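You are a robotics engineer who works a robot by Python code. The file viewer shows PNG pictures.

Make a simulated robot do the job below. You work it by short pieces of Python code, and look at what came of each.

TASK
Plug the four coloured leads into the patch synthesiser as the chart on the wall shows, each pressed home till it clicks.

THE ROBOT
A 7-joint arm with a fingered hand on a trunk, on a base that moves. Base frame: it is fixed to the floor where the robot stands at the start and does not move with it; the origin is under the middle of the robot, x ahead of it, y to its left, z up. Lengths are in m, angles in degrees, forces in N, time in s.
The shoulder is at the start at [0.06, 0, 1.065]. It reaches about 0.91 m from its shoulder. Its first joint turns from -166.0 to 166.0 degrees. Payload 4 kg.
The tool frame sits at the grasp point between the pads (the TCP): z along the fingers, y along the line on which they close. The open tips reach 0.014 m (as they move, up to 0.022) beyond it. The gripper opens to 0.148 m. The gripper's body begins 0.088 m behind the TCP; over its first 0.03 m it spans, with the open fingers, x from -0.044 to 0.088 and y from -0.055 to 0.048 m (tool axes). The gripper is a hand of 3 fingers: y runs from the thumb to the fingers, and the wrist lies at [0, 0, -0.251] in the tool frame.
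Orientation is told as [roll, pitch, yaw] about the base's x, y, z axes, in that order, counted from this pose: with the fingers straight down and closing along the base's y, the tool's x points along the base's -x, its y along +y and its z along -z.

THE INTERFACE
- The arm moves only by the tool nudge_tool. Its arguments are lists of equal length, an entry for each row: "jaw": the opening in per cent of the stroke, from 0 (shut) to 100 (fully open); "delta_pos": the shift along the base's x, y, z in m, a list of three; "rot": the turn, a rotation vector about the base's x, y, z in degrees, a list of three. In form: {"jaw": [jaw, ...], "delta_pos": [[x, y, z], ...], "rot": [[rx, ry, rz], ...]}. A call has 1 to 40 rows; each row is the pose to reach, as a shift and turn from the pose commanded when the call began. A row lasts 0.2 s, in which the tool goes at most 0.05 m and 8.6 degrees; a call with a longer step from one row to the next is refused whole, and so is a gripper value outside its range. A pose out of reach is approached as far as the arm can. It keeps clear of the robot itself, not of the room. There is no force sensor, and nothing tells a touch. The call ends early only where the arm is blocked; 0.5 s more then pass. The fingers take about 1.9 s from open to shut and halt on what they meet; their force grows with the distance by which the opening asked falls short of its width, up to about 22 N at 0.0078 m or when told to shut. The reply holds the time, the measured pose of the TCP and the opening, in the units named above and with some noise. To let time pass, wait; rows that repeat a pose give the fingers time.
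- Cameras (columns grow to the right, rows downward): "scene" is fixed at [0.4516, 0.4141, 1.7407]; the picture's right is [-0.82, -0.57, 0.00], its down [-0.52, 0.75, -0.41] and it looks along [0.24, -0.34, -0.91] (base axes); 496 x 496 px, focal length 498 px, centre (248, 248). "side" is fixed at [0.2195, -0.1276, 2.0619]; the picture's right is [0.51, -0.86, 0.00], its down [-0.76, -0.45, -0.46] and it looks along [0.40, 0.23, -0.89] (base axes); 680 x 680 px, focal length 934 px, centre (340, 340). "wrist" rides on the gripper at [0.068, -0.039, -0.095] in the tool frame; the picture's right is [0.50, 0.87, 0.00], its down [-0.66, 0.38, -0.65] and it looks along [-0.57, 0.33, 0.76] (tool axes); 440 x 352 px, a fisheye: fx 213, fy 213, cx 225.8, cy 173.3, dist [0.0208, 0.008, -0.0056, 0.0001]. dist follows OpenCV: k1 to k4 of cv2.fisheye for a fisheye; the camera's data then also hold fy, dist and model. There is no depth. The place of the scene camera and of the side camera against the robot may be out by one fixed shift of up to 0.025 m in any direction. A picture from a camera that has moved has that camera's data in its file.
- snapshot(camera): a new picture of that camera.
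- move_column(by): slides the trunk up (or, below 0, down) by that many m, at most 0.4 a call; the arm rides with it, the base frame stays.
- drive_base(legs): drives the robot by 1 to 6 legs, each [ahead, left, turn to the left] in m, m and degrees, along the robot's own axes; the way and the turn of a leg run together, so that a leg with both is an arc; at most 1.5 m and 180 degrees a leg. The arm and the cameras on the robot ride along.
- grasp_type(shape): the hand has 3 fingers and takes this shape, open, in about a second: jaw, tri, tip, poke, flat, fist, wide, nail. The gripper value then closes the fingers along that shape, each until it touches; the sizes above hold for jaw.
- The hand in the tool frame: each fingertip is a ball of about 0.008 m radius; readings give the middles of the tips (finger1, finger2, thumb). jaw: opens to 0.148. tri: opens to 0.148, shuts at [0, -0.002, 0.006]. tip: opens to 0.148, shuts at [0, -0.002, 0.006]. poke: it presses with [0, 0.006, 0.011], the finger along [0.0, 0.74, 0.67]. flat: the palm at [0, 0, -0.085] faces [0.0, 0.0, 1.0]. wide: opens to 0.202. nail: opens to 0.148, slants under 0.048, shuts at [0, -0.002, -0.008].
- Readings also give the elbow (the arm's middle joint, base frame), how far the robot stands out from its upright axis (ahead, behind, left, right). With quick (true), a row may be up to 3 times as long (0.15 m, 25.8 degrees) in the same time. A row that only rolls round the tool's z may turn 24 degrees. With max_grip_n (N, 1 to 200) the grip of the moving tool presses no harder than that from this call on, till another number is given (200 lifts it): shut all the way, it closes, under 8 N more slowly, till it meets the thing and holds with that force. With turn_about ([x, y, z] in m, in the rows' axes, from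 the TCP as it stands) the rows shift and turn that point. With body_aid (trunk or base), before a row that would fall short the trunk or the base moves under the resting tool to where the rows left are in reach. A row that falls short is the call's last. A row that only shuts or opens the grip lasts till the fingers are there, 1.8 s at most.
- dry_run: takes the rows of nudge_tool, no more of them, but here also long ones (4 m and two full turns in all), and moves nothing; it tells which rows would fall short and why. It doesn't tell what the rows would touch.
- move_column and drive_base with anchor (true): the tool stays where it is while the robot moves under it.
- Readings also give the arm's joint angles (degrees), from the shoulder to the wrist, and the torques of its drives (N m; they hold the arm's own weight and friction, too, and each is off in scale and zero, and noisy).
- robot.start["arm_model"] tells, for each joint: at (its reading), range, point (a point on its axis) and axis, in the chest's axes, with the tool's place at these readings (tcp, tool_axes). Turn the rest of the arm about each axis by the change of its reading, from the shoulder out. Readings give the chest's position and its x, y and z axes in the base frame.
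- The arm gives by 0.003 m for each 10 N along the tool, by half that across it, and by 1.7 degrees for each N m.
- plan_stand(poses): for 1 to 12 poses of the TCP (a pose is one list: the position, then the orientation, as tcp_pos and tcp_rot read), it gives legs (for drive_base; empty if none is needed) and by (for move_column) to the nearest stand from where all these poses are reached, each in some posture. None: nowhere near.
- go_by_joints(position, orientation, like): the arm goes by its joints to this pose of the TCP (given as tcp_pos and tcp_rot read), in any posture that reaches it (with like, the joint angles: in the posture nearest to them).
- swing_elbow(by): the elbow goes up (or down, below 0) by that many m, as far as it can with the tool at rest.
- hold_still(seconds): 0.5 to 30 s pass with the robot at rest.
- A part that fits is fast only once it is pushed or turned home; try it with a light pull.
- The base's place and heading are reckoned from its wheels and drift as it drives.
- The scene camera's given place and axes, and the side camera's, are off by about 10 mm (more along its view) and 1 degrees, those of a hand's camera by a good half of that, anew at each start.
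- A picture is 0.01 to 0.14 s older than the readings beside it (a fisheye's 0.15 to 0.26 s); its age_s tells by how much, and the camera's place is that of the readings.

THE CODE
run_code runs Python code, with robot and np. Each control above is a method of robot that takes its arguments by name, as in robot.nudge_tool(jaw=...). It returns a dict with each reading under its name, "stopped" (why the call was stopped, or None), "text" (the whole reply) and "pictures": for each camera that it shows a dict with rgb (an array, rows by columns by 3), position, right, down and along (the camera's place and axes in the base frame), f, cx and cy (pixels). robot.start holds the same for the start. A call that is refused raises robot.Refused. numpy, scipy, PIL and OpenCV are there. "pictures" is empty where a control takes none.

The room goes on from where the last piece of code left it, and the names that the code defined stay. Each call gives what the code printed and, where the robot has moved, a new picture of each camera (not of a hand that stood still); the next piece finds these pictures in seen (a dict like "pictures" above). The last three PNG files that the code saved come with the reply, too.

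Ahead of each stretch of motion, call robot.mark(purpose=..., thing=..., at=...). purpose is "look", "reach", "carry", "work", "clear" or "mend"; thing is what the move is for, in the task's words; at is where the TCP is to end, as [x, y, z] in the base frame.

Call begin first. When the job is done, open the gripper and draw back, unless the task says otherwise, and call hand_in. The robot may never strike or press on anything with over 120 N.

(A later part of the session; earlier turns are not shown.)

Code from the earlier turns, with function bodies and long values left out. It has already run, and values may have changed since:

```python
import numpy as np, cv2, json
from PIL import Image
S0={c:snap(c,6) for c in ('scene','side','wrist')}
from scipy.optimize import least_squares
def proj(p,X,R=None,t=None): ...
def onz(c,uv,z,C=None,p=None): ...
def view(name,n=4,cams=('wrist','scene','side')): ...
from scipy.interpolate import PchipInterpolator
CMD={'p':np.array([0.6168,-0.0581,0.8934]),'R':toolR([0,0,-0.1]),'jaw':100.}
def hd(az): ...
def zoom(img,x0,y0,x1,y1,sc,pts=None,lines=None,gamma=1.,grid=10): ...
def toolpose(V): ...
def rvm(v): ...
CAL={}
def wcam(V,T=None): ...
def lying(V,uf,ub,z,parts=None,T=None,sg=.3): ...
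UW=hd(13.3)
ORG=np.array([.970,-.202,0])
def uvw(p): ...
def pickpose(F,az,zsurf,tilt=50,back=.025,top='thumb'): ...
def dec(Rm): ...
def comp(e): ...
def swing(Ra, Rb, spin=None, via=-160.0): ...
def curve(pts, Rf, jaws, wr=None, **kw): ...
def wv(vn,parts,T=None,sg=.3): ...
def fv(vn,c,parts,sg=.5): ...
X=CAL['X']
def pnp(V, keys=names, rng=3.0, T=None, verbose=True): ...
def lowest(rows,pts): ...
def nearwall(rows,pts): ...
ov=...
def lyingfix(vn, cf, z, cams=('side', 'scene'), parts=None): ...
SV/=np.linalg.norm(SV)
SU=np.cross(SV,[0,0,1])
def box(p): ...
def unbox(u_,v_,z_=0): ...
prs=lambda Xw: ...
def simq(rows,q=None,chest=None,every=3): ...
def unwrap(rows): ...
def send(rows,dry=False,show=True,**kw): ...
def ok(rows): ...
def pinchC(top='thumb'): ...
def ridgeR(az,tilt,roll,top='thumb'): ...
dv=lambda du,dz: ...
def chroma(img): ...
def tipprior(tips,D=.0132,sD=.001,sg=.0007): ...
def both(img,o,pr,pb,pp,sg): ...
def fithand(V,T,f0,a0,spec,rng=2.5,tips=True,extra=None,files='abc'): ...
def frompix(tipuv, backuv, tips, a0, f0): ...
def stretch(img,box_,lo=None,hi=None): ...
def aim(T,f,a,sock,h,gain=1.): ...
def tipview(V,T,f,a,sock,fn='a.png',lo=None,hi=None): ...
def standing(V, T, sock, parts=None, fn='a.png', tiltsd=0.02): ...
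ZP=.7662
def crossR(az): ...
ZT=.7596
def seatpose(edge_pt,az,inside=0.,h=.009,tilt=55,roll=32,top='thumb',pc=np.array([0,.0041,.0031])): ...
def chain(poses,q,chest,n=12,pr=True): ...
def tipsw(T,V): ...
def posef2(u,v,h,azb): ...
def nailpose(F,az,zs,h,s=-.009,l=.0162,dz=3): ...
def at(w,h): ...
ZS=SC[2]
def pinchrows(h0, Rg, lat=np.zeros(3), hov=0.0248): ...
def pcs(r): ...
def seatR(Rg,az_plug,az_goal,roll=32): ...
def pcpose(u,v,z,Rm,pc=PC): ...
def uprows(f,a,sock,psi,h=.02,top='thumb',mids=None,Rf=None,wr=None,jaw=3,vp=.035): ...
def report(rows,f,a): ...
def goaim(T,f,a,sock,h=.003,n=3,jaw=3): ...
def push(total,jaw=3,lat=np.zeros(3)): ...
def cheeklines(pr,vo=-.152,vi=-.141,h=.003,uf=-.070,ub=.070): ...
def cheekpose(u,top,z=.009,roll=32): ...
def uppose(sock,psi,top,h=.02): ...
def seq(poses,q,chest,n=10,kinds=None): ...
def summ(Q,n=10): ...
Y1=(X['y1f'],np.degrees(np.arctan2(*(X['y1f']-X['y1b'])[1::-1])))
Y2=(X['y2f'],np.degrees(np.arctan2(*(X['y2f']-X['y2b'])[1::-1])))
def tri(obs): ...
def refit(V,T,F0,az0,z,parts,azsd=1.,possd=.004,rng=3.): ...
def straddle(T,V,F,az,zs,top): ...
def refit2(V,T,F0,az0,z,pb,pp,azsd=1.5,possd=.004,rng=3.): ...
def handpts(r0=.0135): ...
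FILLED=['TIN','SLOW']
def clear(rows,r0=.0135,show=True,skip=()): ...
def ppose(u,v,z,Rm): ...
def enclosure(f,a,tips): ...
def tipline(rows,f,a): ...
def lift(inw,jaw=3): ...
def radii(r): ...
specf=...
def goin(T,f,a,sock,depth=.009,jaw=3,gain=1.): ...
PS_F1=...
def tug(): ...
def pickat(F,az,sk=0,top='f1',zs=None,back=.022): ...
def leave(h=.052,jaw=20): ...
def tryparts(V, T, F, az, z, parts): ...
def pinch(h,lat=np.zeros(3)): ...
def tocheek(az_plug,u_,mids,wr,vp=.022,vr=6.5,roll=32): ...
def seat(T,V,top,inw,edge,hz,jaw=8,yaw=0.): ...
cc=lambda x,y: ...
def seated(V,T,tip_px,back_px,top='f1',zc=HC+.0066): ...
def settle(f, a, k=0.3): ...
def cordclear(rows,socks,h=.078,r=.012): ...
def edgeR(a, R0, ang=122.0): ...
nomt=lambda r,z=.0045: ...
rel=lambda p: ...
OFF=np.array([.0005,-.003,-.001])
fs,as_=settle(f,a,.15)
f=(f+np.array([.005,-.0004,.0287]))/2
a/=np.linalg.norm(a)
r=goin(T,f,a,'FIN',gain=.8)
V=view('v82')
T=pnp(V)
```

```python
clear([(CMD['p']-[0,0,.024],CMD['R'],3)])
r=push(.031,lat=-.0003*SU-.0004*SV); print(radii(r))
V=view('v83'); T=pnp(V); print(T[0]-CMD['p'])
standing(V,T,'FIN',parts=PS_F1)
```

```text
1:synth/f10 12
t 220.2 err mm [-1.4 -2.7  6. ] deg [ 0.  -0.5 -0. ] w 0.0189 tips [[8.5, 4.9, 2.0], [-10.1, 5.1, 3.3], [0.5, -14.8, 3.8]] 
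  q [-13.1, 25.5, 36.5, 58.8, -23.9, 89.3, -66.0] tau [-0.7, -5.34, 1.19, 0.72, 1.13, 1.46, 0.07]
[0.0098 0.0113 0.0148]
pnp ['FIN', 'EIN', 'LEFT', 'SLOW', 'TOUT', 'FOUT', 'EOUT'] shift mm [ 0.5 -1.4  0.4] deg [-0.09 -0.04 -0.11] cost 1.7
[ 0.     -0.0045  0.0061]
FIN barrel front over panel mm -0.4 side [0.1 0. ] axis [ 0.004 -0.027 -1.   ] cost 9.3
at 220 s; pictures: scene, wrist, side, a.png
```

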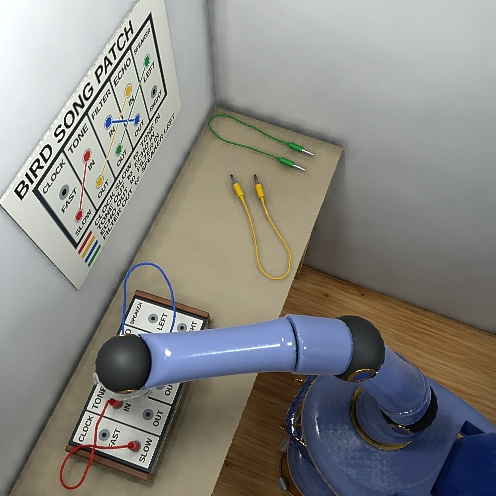

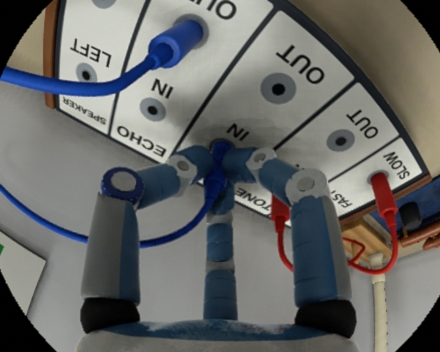

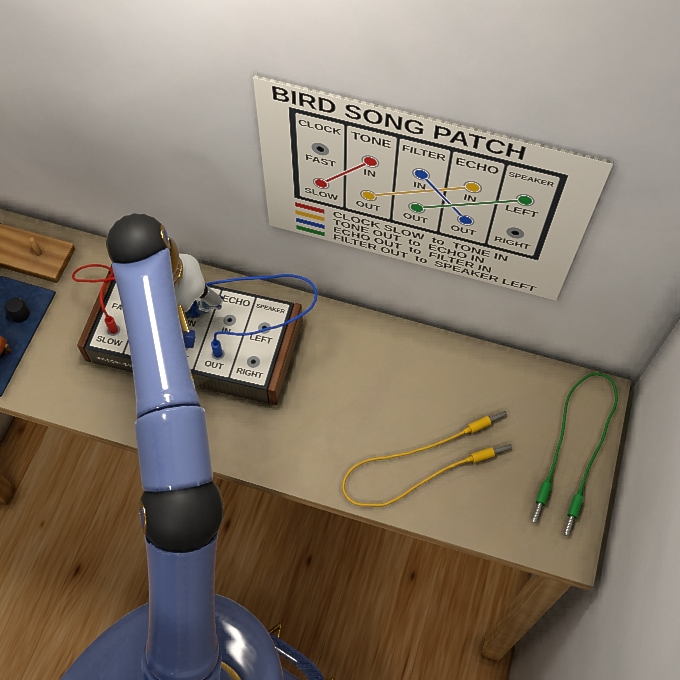

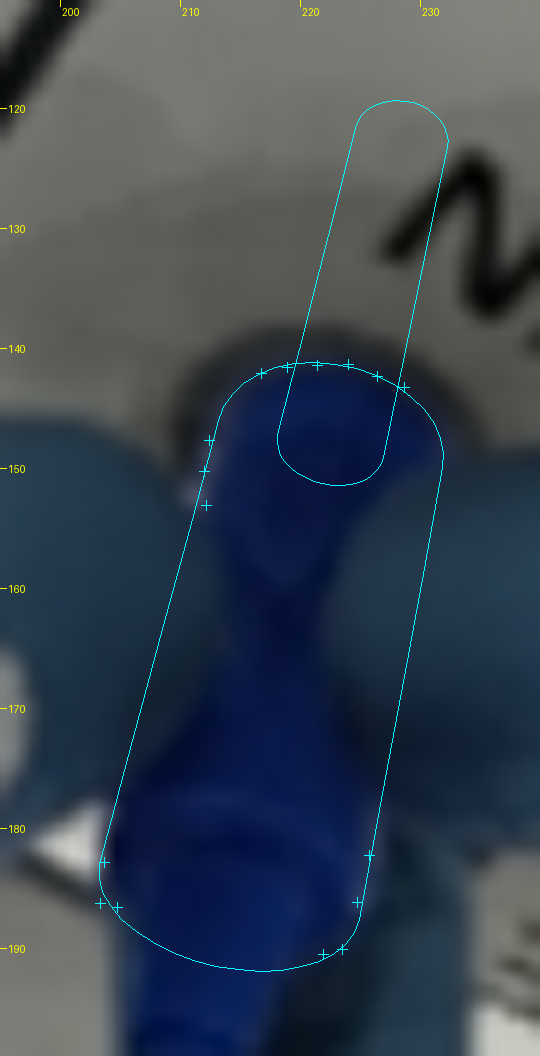

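```python
r=tug()
V=view('v84'); T=pnp(V); print(T[0]-CMD['p'])
standing(V,T,'FIN',parts=PS_F1)
```

```text
t 221.2 err mm [ 0.  -0.6 -4.6] deg [-0.2  0.2 -0.2] w 0.0182 tips [[9.1, 4.8, 3.2], [-10.1, 5.1, 3.3], [0.5, -14.8, 3.8]] 
  q [-13.8, 26.3, 36.4, 56.9, -24.1, 90.9, -66.3] tau [-0.6, -18.7, 3.04, -8.88, -0.2, -1.05, 0.07]
pnp ['EIN', 'LEFT', 'SLOW', 'TOUT', 'FOUT', 'EOUT'] shift mm [ 0.2 -1.3  0.4] deg [-0.02  0.07 -0.23] cost 3.8
[ 0.0008 -0.004  -0.0041]
FIN barrel front over panel mm 0.1 side [-0.   0.1] axis [ 0.015 -0.021 -1.   ] cost 8.8
at 221 s; pictures: scene, wrist, side, a.png
```

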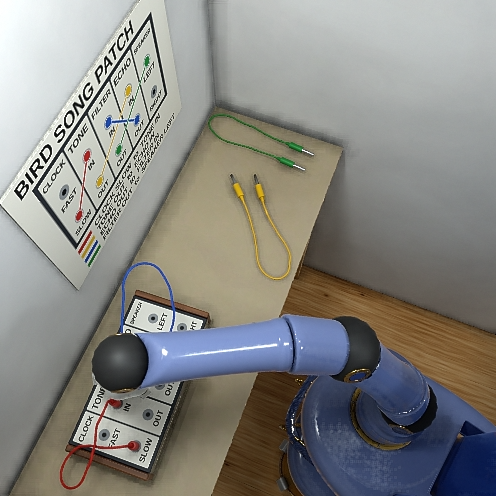

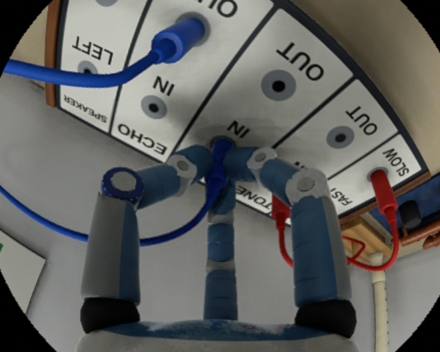

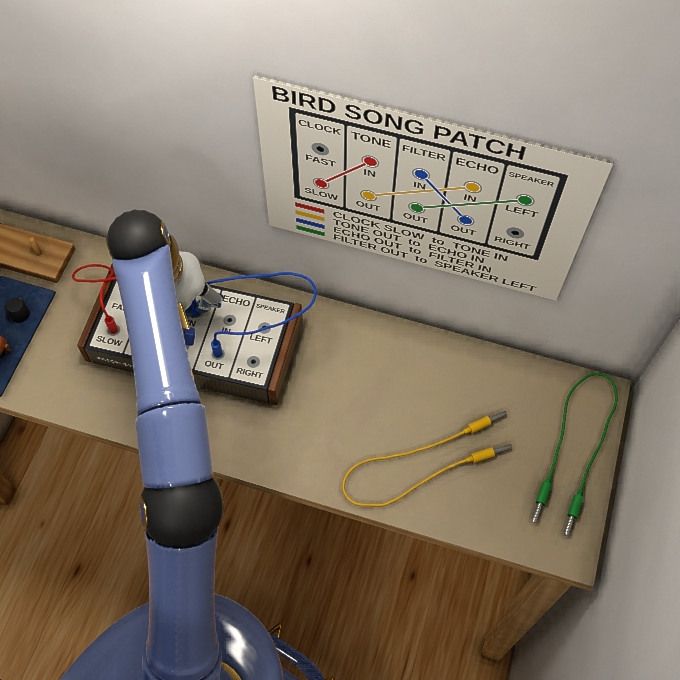

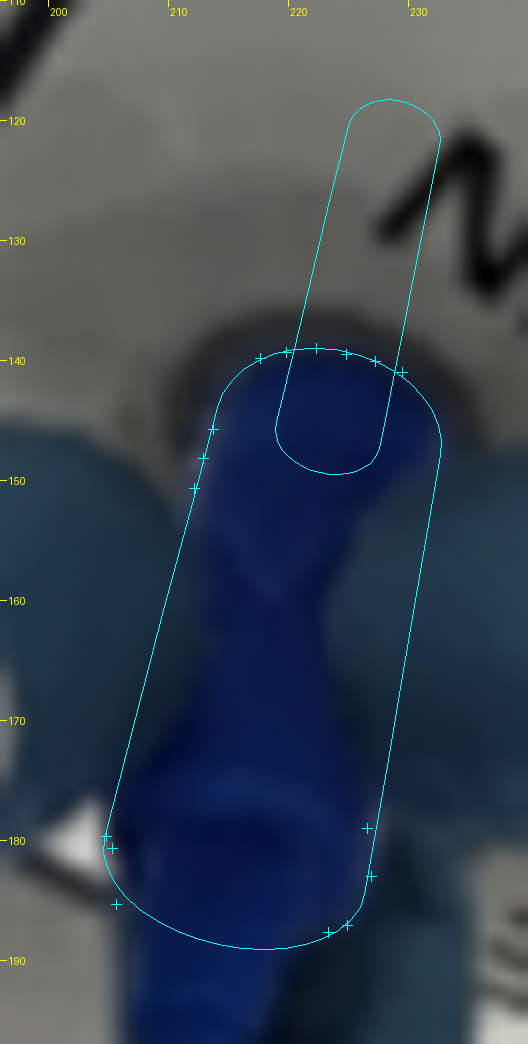

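```python
FILLED.append('FIN')
print('table az',np.degrees(np.arctan2(UW[1],UW[0])),box(ORG))
def segd(P,A,B):
    d=B-A; t=np.clip((P-A)@d/(d@d),0,1); return np.linalg.norm(P-A-t[:,None]*d,axis=1)
def plugclear(G,Rg,F,az):
    P,lab=handpts(.0229); W=G+P[:,:3]@Rg.T
    out=[]
    for A,B,r_ in ((F,F-.032*hd(az),.0066),(F-.032*hd(az),F-.042*hd(az),.004),(F-.042*hd(az),F-.14*hd(az)-[0,0,.005],.002)):
        d=segd(W,A,B)-P[:,3]-r_; out.append((lab[d.argmin()],round(d.min()*1000,1)))
    return out
for (Fa,aa),(Fb,ab) in ((Y1,Y2),(Y2,Y1)):
    for sk in(-10,0,10):
        G,Rg=pickat(Fa,aa,sk); print(sk,plugclear(G,Rg,Fb,ab))
```

```text
table az 13.3 [ 0.1021 -0.6537 -0.8141]
-10 [(np.str_('f21'), np.float64(-5.2)), (np.str_('f21'), np.float64(-3.3)), (np.str_('f21'), np.float64(-1.1))]
0 [(np.str_('f21'), np.float64(-8.8)), (np.str_('f21'), np.float64(-5.9)), (np.str_('f21'), np.float64(-1.7))]
10 [(np.str_('f21'), np.float64(-10.1)), (np.str_('f21'), np.float64(-4.3)), (np.str_('f21'), np.float64(3.0))]
-10 [(np.str_('th1'), np.float64(1.1)), (np.str_('th1'), np.float64(-5.1)), (np.str_('th1'), np.float64(-6.3))]
0 [(np.str_('th0'), np.float64(6.9)), (np.str_('th1'), np.float64(1.2)), (np.str_('th1'), np.float64(-4.7))]
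10 [(np.str_('th0'), np.float64(11.9)), (np.str_('th0'), np.float64(7.0)), (np.str_('th1'), np.float64(-2.0))]
at 221 s; pictures: none, as the robot has not moved
```

```python
rows=leave(); print(ok(rows))
robot.mark(purpose='clear',thing='blue lead',at=[float(v) for v in rows[-1][0]])
r=send(rows,max_grip_n=8)
V=view('v85'); T=pnp(V); print(T[0]-CMD['p'])
Image.fromarray(V['wrist']['f32'].clip(0,255).astype(np.uint8)).resize((1100,880),Image.BICUBIC).save('a.png')
prd=lambda Xw:proj(S0['side'],Xw,*CAL['C']['side'])
G,Rg=pickat(Y2[0],Y2[1],8); P,lab=handpts(.0229); W=G+P[:,:3]@Rg.T
print([(l,round((w[2]-ZT-p[3])*1000,1)) for l,w,p in zip(lab,W,P)][:36])
zoom(V['side']['f32'],330,390,530,520,6,pts=prd(W[:36])).save('b.png')
zoom(V['side']['f32'],180,240,340,380,7).save('c.png')
```

```text
every row is in reach
True
t 222.7 err mm [-1.1 -2.7  0.3] deg [-0.   0.   0.1] w 0.0299 tips [[19.2, 11.1, 5.8], [-18.5, 10.9, 6.4], [-0.4, -23.4, 6.5]] 
  q [-20.8, 31.9, 35.0, 36.3, -28.2, 104.7, -69.7] tau [-0.23, -14.54, 1.18, -5.11, -0.24, -0.14, 0.01]
pnp ['FIN', 'EIN', 'LEFT', 'SLOW', 'TOUT', 'FOUT', 'EOUT'] shift mm [-0.1 -2.4  1.5] deg [-0.04  0.04 -0.06] cost 3.2
[ 0.0007 -0.0044 -0.001 ]
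[(np.str_('f10'), np.float64(30.7)), (np.str_('f10'), np.float64(35.2)), (np.str_('f10'), np.float64(39.7)), (np.str_('f10'), np.float64(44.2)), (np.str_('f11'), np.float64(48.8)), (np.str_('f11'), np.float64(55.1)), (np.str_('f11'), np.float64(61.4)), (np.str_('f11'), np.float64(67.7)), (np.str_('f12'), np.float64(73.9)), (np.str_('f12'), np.float64(77.0)), (np.str_('f12'), np.float64(80.0)), (np.str_('f12'), np.float64(83.0)), (np.str_('f20'), np.float64(2.6)), (np.str_('f20'), np.float64(2.0)), (np.str_('f20'), np.float64(1.4)), (np.str_('f20'), np.float64(0.8)), (np.str_('f21'), np.float64(0.2)), (np.str_('f21'), np.float64(2.8)), (np.str_('f21'), np.float64(5.3)), (np.str_('f21'), np.float64(7.9)), (np.str_('f22'), np.float64(10.4)), (np.str_('f22'), np.float64(18.6)), (np.str_('f22'), np.float64(26.8)), (np.str_('f22'), np.float64(34.9)), (np.str_('th0'), np.float64(2.6)), (np.str_('th0'), np.float64(2.0)), (np.str_('th0'), np.float64(1.4)), (np.str_('th0'), np.float64(0.8)), (np.str_('th1'), np.float64(0.2)), (np.str_('th1'), np.float64(2.8)), (np.str_('th1'), np.float64(5.3)), (np.str_('th1'), np.float64(7.9)), (np.str_('th2'), np.float64(10.4)), (np.str_('th2'), np.float64(18.6)), (np.str_('th2'), np.float64(26.8)), (np.str_('th2'), np.float64(34.9))]
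at 223 s; pictures: scene, wrist, side, a.png, b.png, c.png
```

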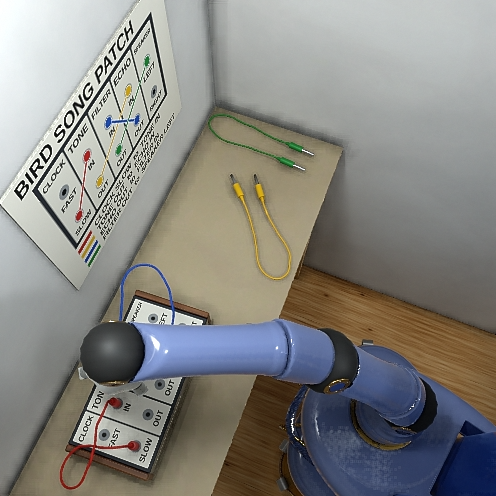

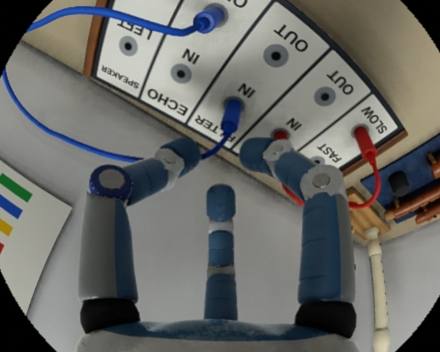

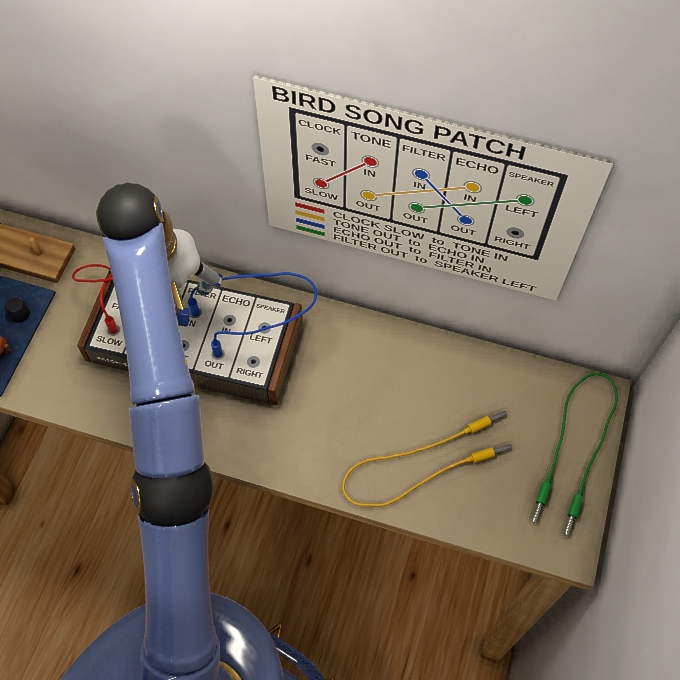

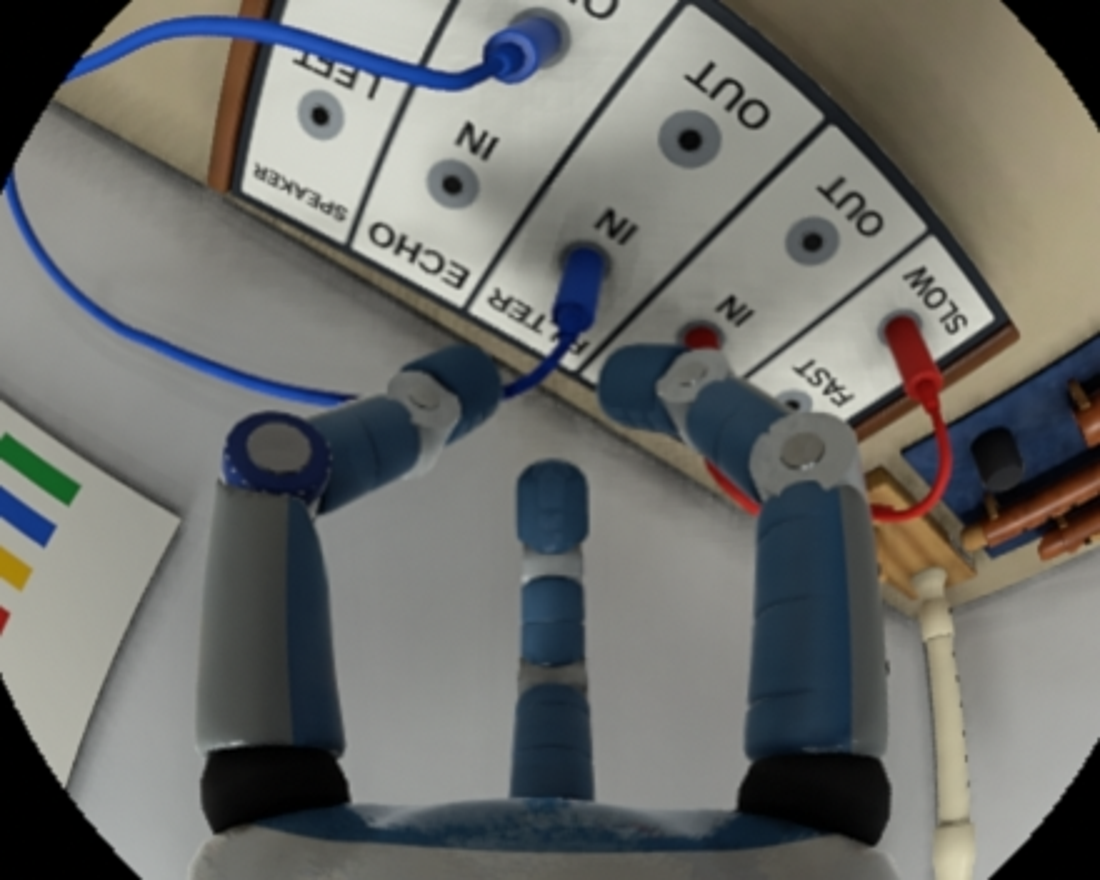

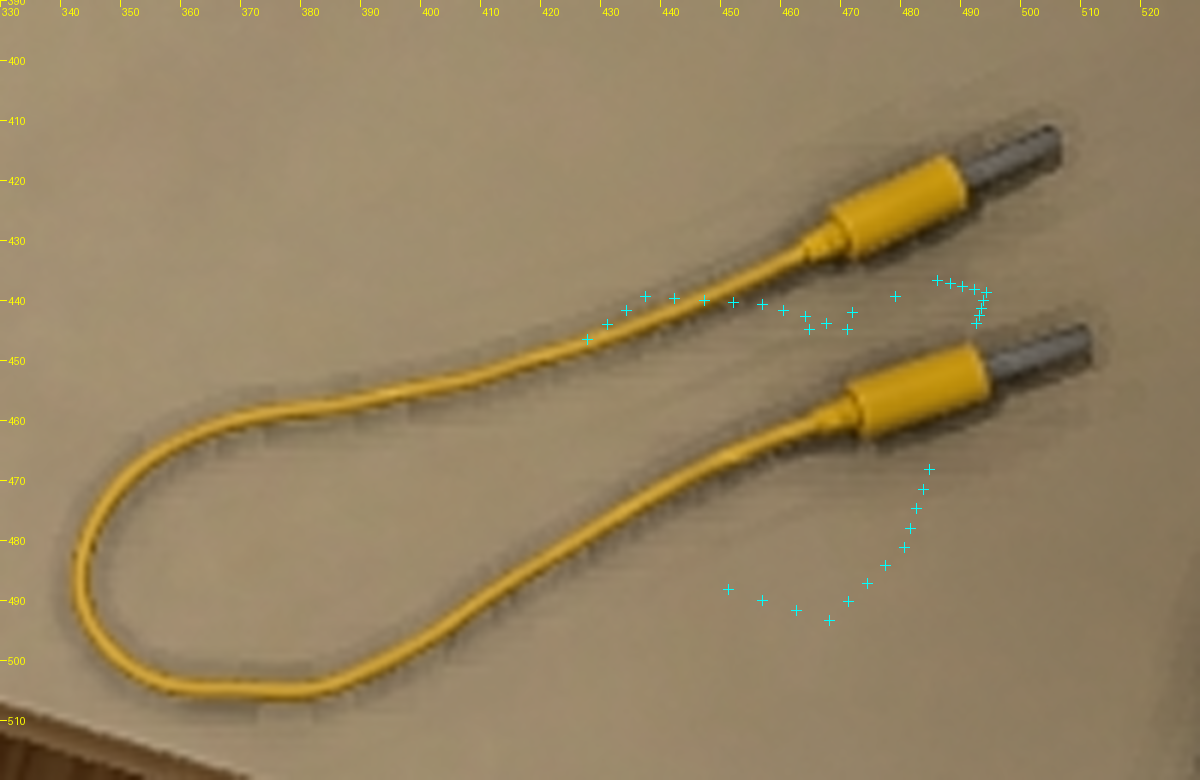

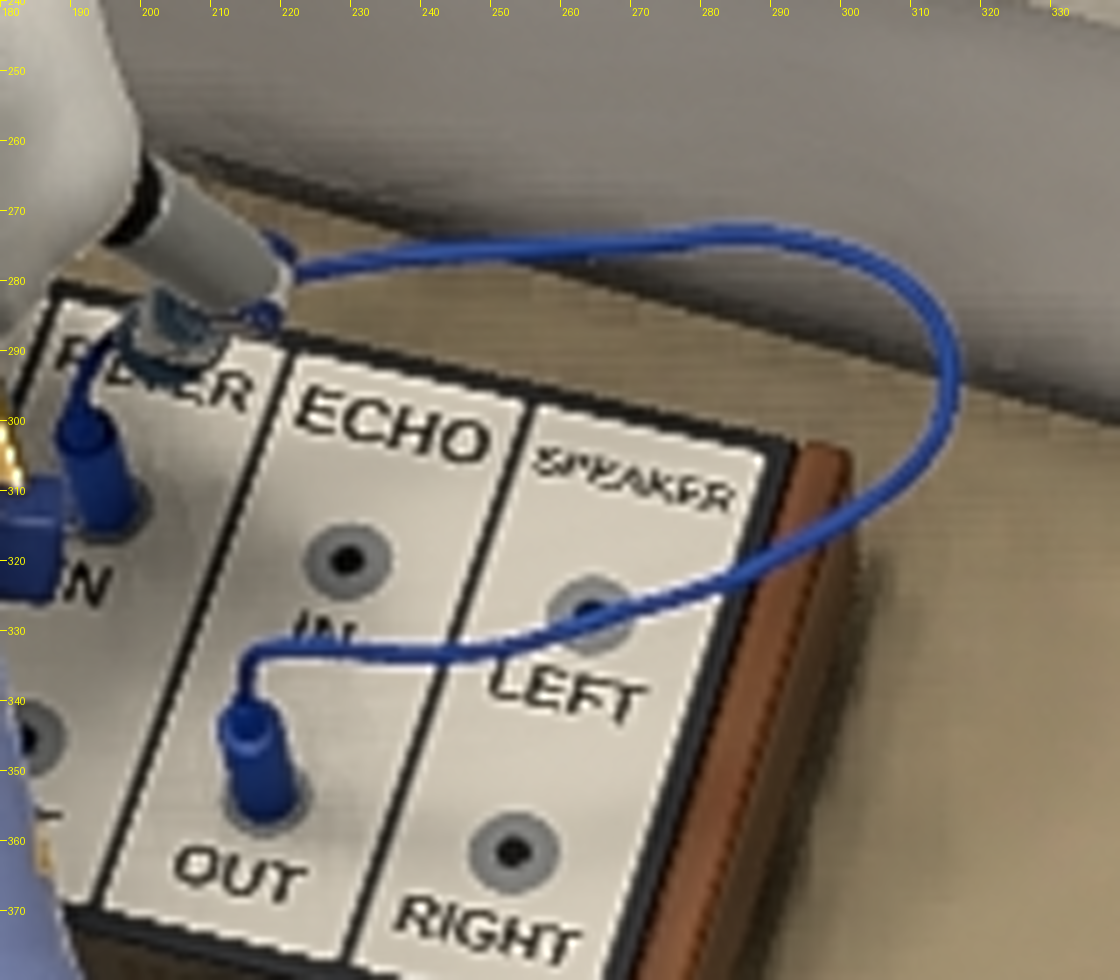

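```python
from scipy import ndimage as ndi
def cmask(img,col):
    lab=cv2.cvtColor(np.clip(img/255,0,1).astype(np.float32),cv2.COLOR_RGB2Lab); A,B=lab[...,1],lab[...,2]
    if col=='blue': return (B<-28)&(A>2)
    if col=='yellow': return (B>34)&(A<18)
    if col=='green': return (A<-16)
    if col=='red': return (A>28)
def prjs(V,T):
    return {'wrist':wcam(V,T),'side':lambda Xw:proj(S0['side'],Xw,*CAL['C']['side']),'scene':lambda Xw:proj(S0['scene'],Xw,*CAL['C']['scene'])}
def cordfit(V,T,col,way_,Lc=.43,cams=('wrist','side','scene'),N=30,files='abc',fixdir=True):
    W=np.array(way_); d=np.r_[0,np.cumsum(np.linalg.norm(np.diff(W,axis=0),axis=1))]
    P0=PchipInterpolator(d/d[-1],W)(np.linspace(0,1,N+1)); PR=prjs(V,T)
    DT={c:ndi.gaussian_filter(ndi.distance_transform_edt(~cmask(V[c]['f32'],col))-ndi.distance_transform_edt(cmask(V[c]['f32'],col))+1.5,.6) for c in cams}
    def rs(x,sc):
        P=np.vstack([P0[0],x.reshape(-1,3),P0[-1]]); out=[]
        for c in cams:
            uv=PR[c](P); dd=np.maximum(ndi.map_coordinates(DT[c],uv.T[::-1],order=1,mode='nearest'),0); out.append(sc*np.tanh(dd/sc)/1.)
        sl=np.linalg.norm(np.diff(P,axis=0),axis=1)
        out+= [(sl-Lc/N)/.0007,(np.diff(P,2,axis=0)/.004).ravel(),np.minimum(P[:,2]-ZT-.0018,0)/.001]
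        return np.concatenate(out)
    x=P0[1:-1].ravel()
    for sc in(12,5,3): x=least_squares(rs,x,args=(sc,),x_scale=.002,diff_step=1e-4,max_nfev=40).x
    P=np.vstack([P0[0],x.reshape(-1,3),P0[-1]])
    for c,fn in zip(cams,files):
        uv=PR[c](P); lo=np.maximum(uv.min(0).astype(int)-15,0); hi=np.minimum(uv.max(0).astype(int)+15,V[c]['f32'].shape[1::-1])
        zoom(V[c]['f32'],*lo,*hi,max(2,int(700/max(hi-lo))),pts=uv,grid=0).save(fn+'.png')
    print(' '.join(str((box(p)*1000).round(0).astype(int).tolist()) for p in P[::2]))
    return P
CORD={}
sidepts=[(216,333),(240,333),(265,328),(295,317),(315,297),(305,280),(285,273),(250,276),(220,279),(196,288)]
wp=[X['EOUT']+[0,0,.04]]+[onz('side',np.array(p,float),ZS+z,CAL['C']) for p,z in zip(sidepts,[.06,.07,.07,.06,.05,.05,.055,.065,.07,.06])]+[X['FIN']+[0,0,.04]]
print(np.linalg.norm(np.diff(wp,axis=0),axis=1).sum())
CORD['blue']=cordfit(V,T,'blue',wp,Lc=.41)
```

```text
0.41013304392364786
[-29, -54, 40] [-25, -63, 65] [-28, -85, 79] [-21, -111, 80] [-6, -134, 80] [10, -156, 79] [32, -174, 80] [58, -180, 77] [81, -166, 75] [85, -139, 77] [76, -113, 81] [65, -87, 85] [55, -61, 86] [43, -35, 79] [32, -10, 66] [29, 0, 40]
at 223 s; pictures: a.png, b.png, c.png
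```

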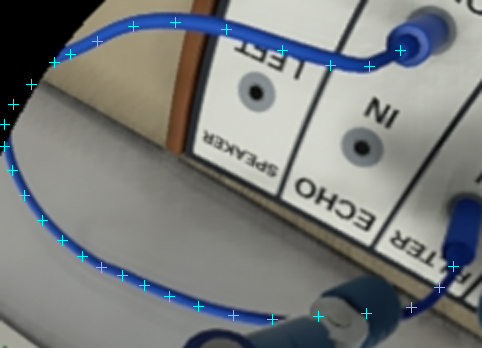

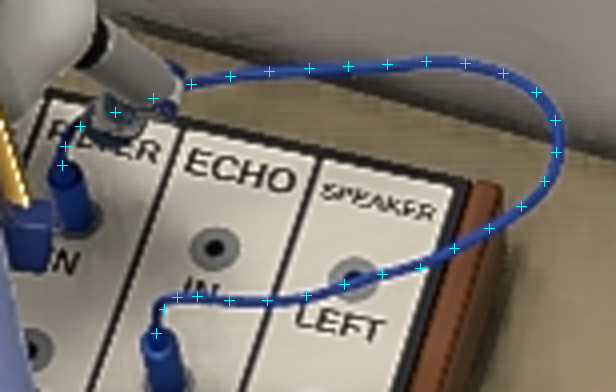

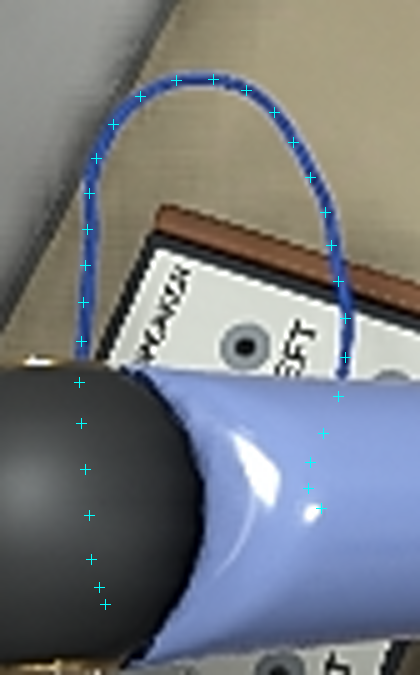

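```python
def cordgap(rows,cols=None,r0=.0135,extra=None):
    P,lab=handpts(r0); out=[]
    if extra is not None:
        f_,a_=extra; E=np.array([np.r_[f_+s*a_,.0066 if s<=0 else .0031] for s in(-.03,-.015,0,.015,.0295)]); P=np.vstack([P,E]); lab=np.r_[lab,['plug']*5]
    for i,(p,Rm,_) in enumerate(rows):
        W=p+OFF+P[:,:3]@Rm.T; best=(9,'')
        for k in (cols or CORD):
            C=CORD[k]; C=np.vstack([C,(C[1:]+C[:-1])/2]); d=np.linalg.norm(W[:,None]-C[None],axis=2).min(1)-P[:,3]-.002
            if d.min()<best[0]: best=(d.min(),k[0]+'/'+lab[d.argmin()])
        out.append('%d:%s %.0f'%(i+1,best[1],best[0]*1000))
    print(' | '.join(out))
OFF=np.array([.0007,-.0035,-.001])
F,az=Y2; G,Rg=pickat(F,az,8)
hov=G-OFF+[0,0,.016]
pts=[unbox(-.02,.003,.105)-OFF,unbox(-.095,-.07,.115)-OFF,unbox(-.12,-.27,.075)-OFF,hov+[0,0,.035]-.02*hd(az),hov]
rows=curve(pts,swing(CMD['R'],Rg,spin=-200,via=-160),[20]*5,wr=[.04,.28,.72,.97,1])
print(len(rows)); clear(rows,.0229); cordgap(rows,r0=.0229); simq(rows,every=2); print(ok(rows))
```

```text
32
1:FIN/f10 39 | 2:FIN/f20 53 | 3:EOUT/th0 59 | 4:EOUT/th0 61 | 5:EOUT/th0 65 | 6:EOUT/th0 71 | 7:EOUT/f20 73 | 8:EOUT/f20 75 | 9:EOUT/f20 80 | 10:EOUT/f10 81 | 11:EOUT/f10 82 | 12:EOUT/f10 85 | 13:EOUT/f10 88 | 14:EOUT/f11 91 | 15:EOUT/f11 96 | 16:synth/f10 96 | 17:synth/f10 94 | 18:synth/f10 95 | 19:synth/f10 98 | 20:synth/th0 104 | 21:synth/th1 108 | 22:table/th1 103 | 23:table/th1 98 | 24:table/th1 93 | 25:table/th1 89 | 26:table/th1 84 | 27:table/th1 78 | 28:table/th1 71 | 29:table/th1 61 | 30:table/th1 47 | 31:table/th1 27 | 32:table/th1 16
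1:b/th0 13 | 2:b/f20 36 | 3:b/th1 43 | 4:b/th0 46 | 5:b/th0 50 | 6:b/f20 55 | 7:b/f20 52 | 8:b/f20 52 | 9:b/f20 52 | 10:b/f20 54 | 11:b/f20 59 | 12:b/f10 65 | 13:b/f10 65 | 14:b/f11 65 | 15:b/f11 65 | 16:b/f11 67 | 17:b/f11 71 | 18:b/f11 78 | 19:b/f11 86 | 20:b/f11 96 | 21:b/f11 107 | 22:b/cam 107 | 23:b/cam 106 | 24:b/cam 108 | 25:b/cam 113 | 26:b/cam 120 | 27:b/cam 130 | 28:b/cam 142 | 29:b/cam 157 | 30:b/cam 172 | 31:b/cam 179 | 32:b/cam 182
1 [-20.  30.  35.  39. -27. 104. -67.] 0.0
3 [-16.  18.  35.  53. -22.  99. -56.] 0.0
5 [-12.   9.  32.  64. -17.  94. -45.] 0.0
7 [ -9.   2.  30.  72. -15.  90. -34.] 0.0
9 [ -7.  -4.  27.  79. -13.  86. -25.] 0.0
11 [ -4.  -8.  25.  84. -13.  83. -15.] 0.0
13 [ -1. -12.  24.  89. -12.  79.  -5.] 0.0
15 [  2. -16.  22.  93. -12.  74.   4.] 0.0
17 [  6. -18.  21.  98. -12.  69.  14.] 0.0
19 [ 10. -21.  20. 103. -12.  64.  24.] 0.0
21 [ 14. -22.  19. 107. -12.  58.  33.] 0.0
23 [ 19. -23.  18. 110. -12.  51.  43.] 0.0
25 [ 24. -21.  17. 113. -12.  44.  53.] 0.0
27 [ 31. -18.  18. 114. -14.  36.  64.] 0.0
29 [ 38. -12.  22. 114. -19.  27.  80.] 0.0
31 [ 47.  -5.  30. 116. -39.  19. 108.] 0.0
32 [ 48.  -4.  32. 117. -46.  18. 117.] 0.0
every row is in reach
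True
at 223 s; pictures: scene, wrist, side
```

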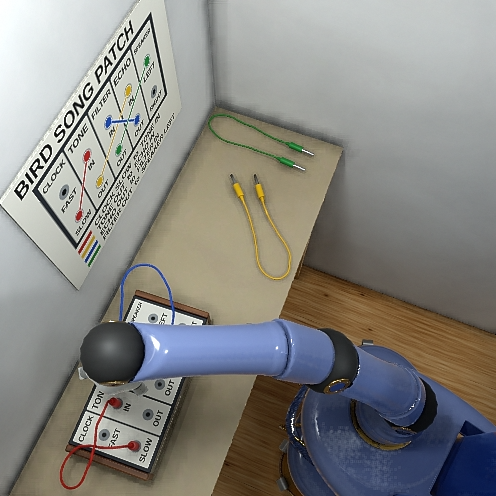

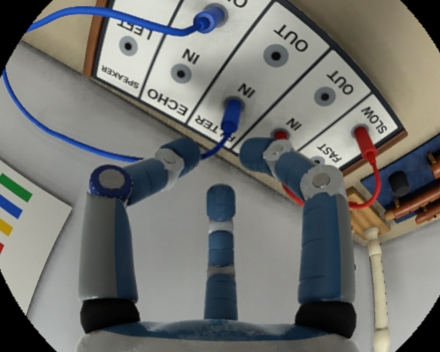

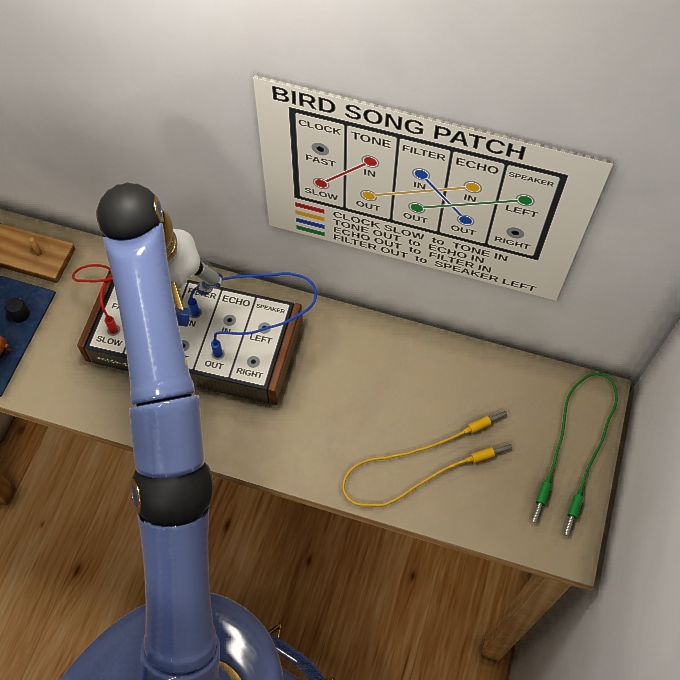

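```python
robot.mark(purpose='reach',thing='yellow lead',at=[float(v) for v in G-OFF])
r=send(rows)
V=view('v86'); T=pnp(V); print(T[0]-CMD['p'])
Tm=(T[0]+np.array([.0005,-.0025,0]),T[1]) if np.allclose(T[0],toolpose(V)[0]) else T
ov(V,(F-Tm[0])@Tm[1],hd(az)@Tm[1],box=(150,70,310,230),sc=7).save('a.png')
```

```text
t 229.5 err mm [-0.1 -1.4  1.2] deg [ 0. -0.  0.] w 0.0294 tips [[19.2, 11.1, 5.8], [-20.3, 11.4, 6.5], [-0.4, -23.4, 6.5]] 
  q [56.2, -4.4, 39.6, 116.9, -42.4, 17.6, 113.1] tau [0.46, -5.33, -0.14, -7.21, -0.24, -0.51, 0.09]
too few sockets []
[ 0.0004 -0.0015  0.0009]
at 230 s; pictures: scene, wrist, side, a.png
```

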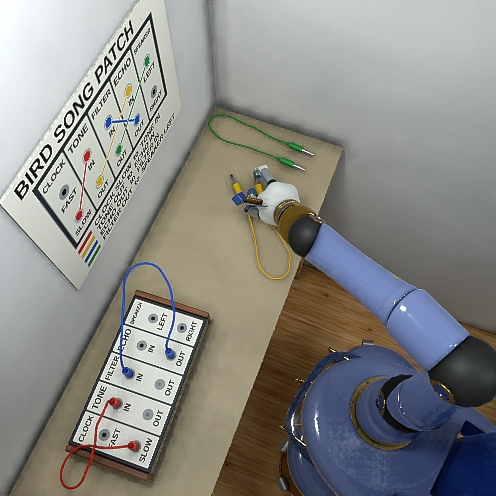

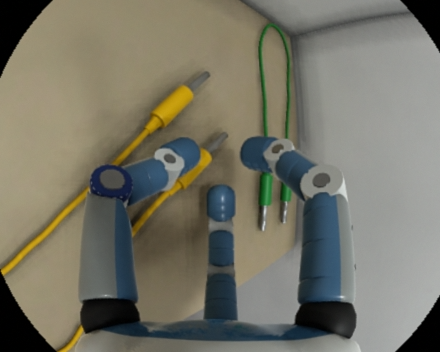

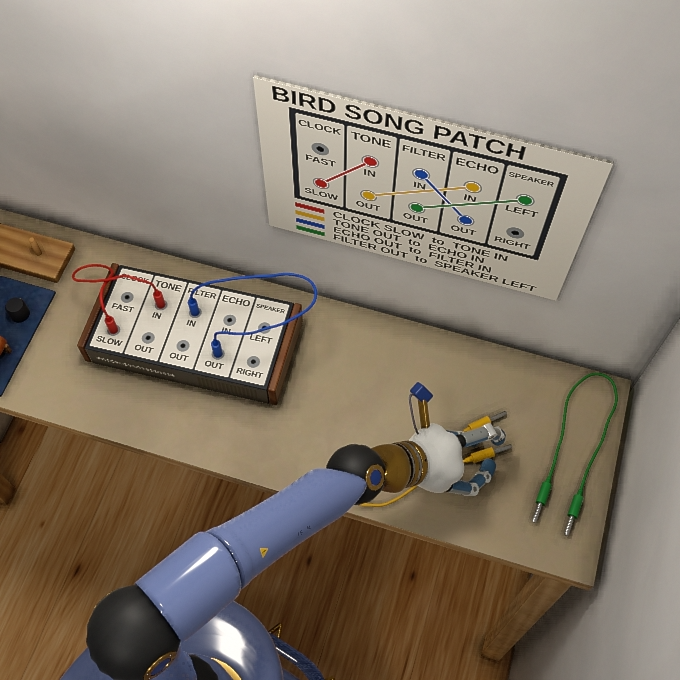

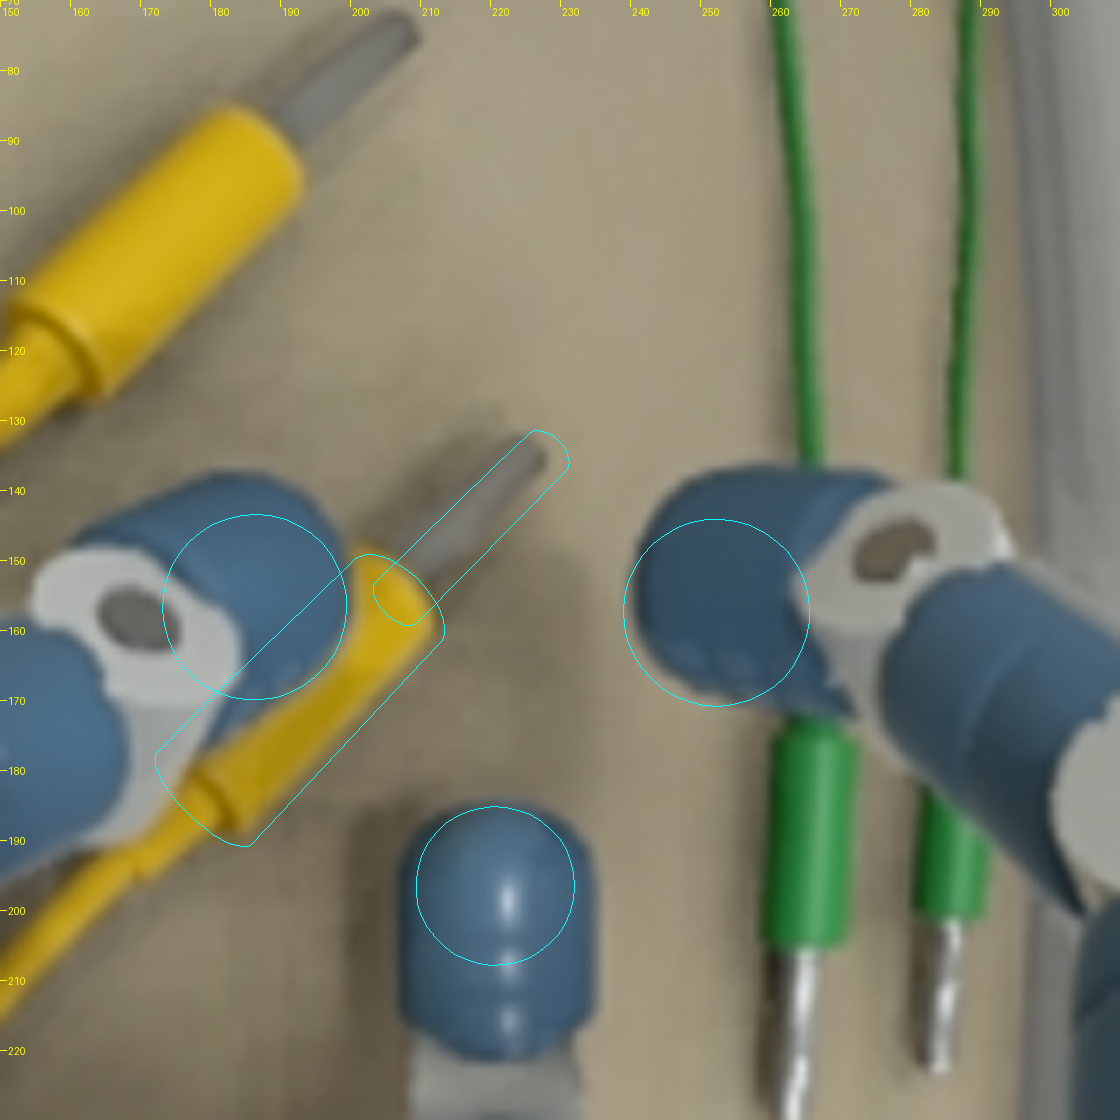

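```python
T=(CMD['p']+np.array([.0007,-.004,0.]),toolpose(V)[1]); print(T[0]-Tm[0])
F1n,az1,im1=refit2(V,T,Y1[0],Y1[1],ZP,[('side','Rb',1,-.031,-.003,8),('side','Rb',-1,-.031,-.003,8),('front',[-60,-45,-30,-15,0,15,30,45,60]),('back',[-110,-120,110,120])],None); im1.save('b.png')
Fn,azn,im=refit2(V,T,F+(F1n-Y1[0])*[1,1,0],az,ZP,[('side','Rb',1,-.031,-.003,8),('front',[-45,-30,-15,0,15,30,45,60]),('back',[110,120])],None); im.save('a.png')
print(Fn-F,F1n-Y1[0])
s,l,h=straddle(T,V,Fn,azn,ZT,'f1')
```

```text
[-0.0002 -0.     -0.0009]
refit -0.0011 0.0004 dz -0.0008 daz -0.5 cost 8.9
refit 0.0014 0.0002 dz -0.0026 daz 0.4 cost 5.1
[ 0.0006  0.0001 -0.0025] [-0.0007  0.0009 -0.0008]
pinch middle: along -0.0235 left -0.0009 height 0.0251 tips [(np.float64(-0.0046), np.float64(0.0016), np.float64(0.0535)), (np.float64(-0.0208), np.float64(-0.0207), np.float64(0.0252)), (np.float64(-0.0262), np.float64(0.019), np.float64(0.0251))]
at 230 s; pictures: b.png, a.png
```

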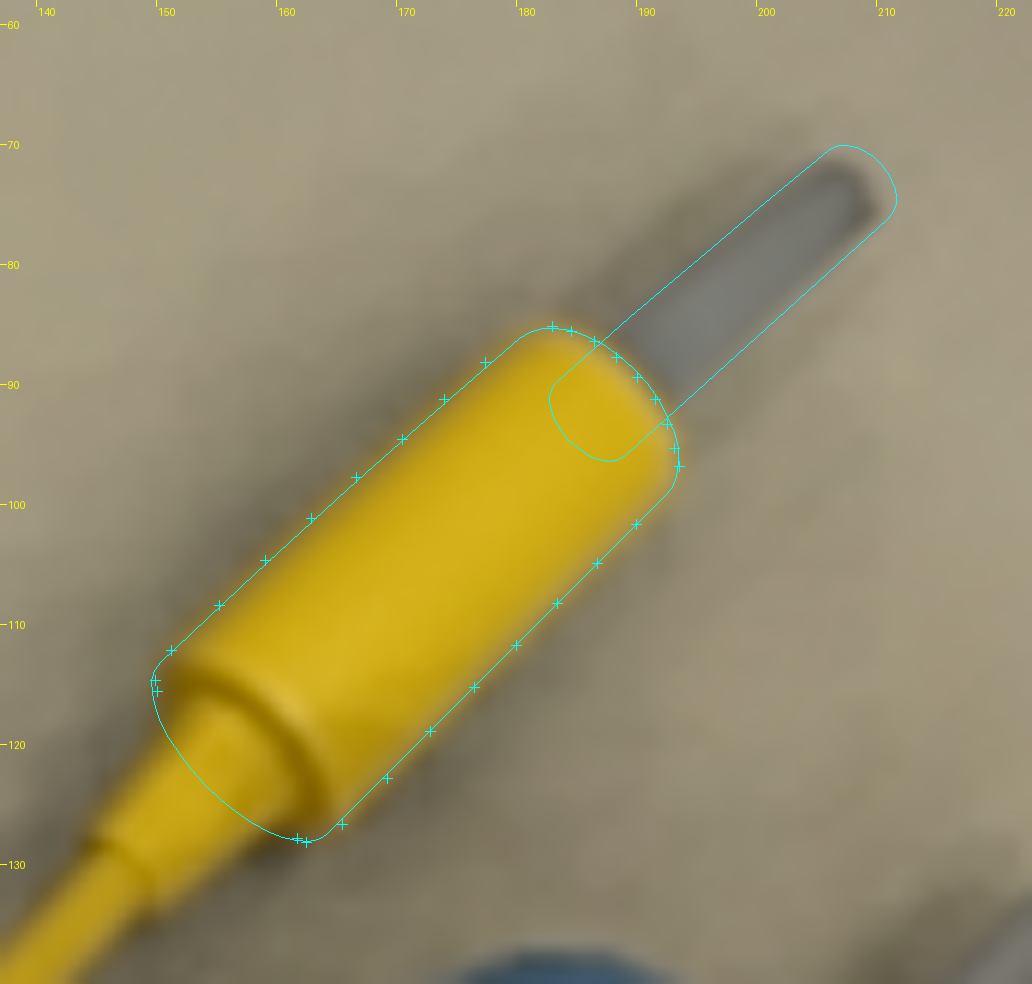

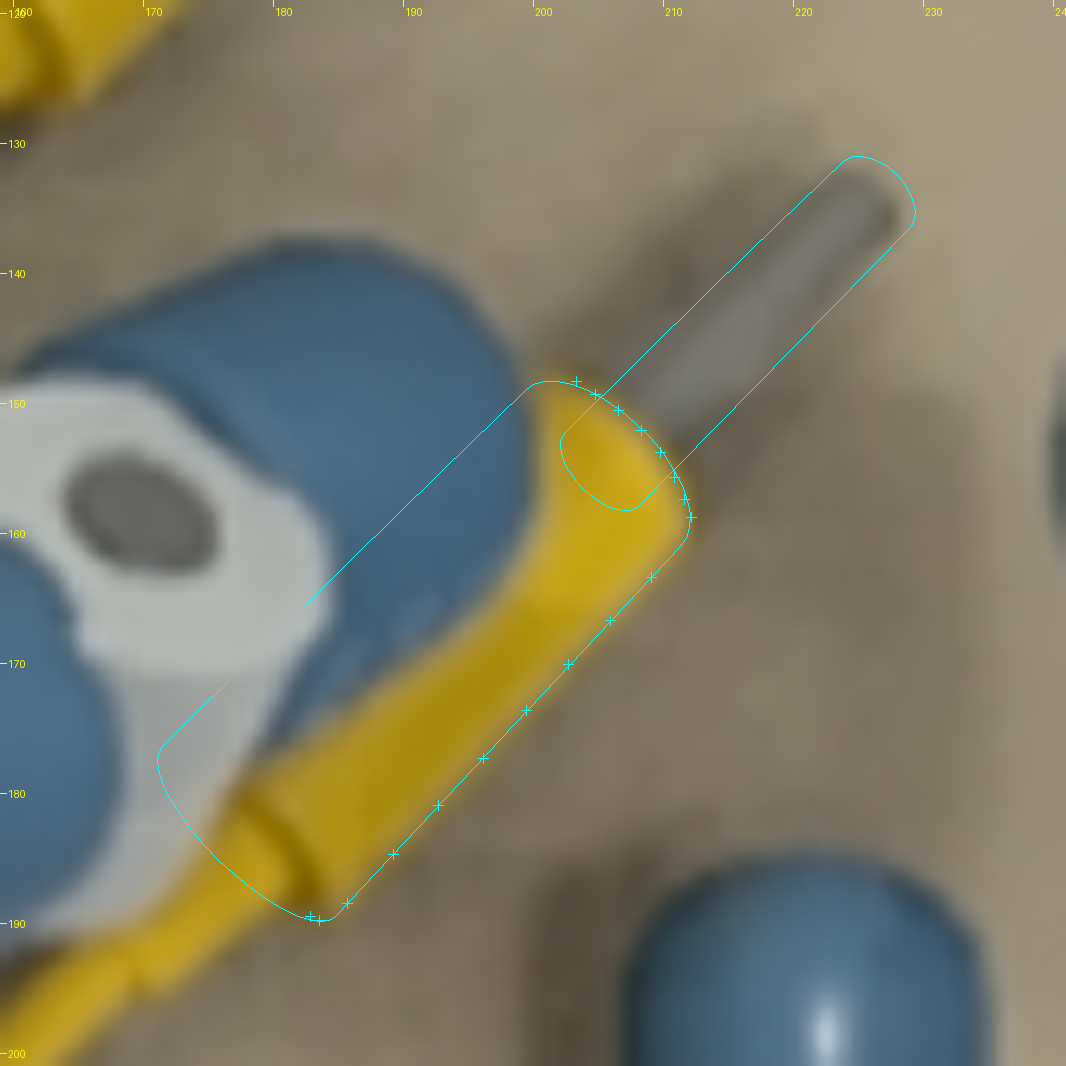

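```python
r=pinch(h+.0008,lat=.0013*hd(azn+90)-.0008*hd(azn)); print(radii(r))
V=view('v87'); T=(toolpose(V)[0]+np.array([.0005,-.0025,0]),toolpose(V)[1])
ov(V,(Fn*[1,1,0]+[0,0,ZP]-T[0])@T[1],hd(azn)@T[1],box=(150,70,310,230),sc=7).save('a.png')
straddle(T,V,Fn,azn,ZT,'f1')
```

```text
t 231.5 err mm [0.6 0.3 2.1] deg [ 0.1 -0.2  0.1] w 0.0183 tips [[5.8, 4.6, 1.3], [-9.8, 9.3, 4.7], [-0.1, -14.4, 3.9]] 
  q [58.8, -2.7, 43.2, 119.8, -57.0, 15.7, 127.9] tau [1.11, -3.18, -1.46, -3.43, 0.02, 0.52, -0.04]
[0.0074 0.0135 0.0144]
pinch middle: along -0.0232 left 0.0021 height 0.0091 tips [(np.float64(-0.0182), np.float64(0.002), np.float64(0.0214)), (np.float64(-0.0201), np.float64(-0.0103), np.float64(0.0103)), (np.float64(-0.0262), np.float64(0.0145), np.float64(0.008))]
at 231 s; pictures: scene, wrist, side, a.png
```

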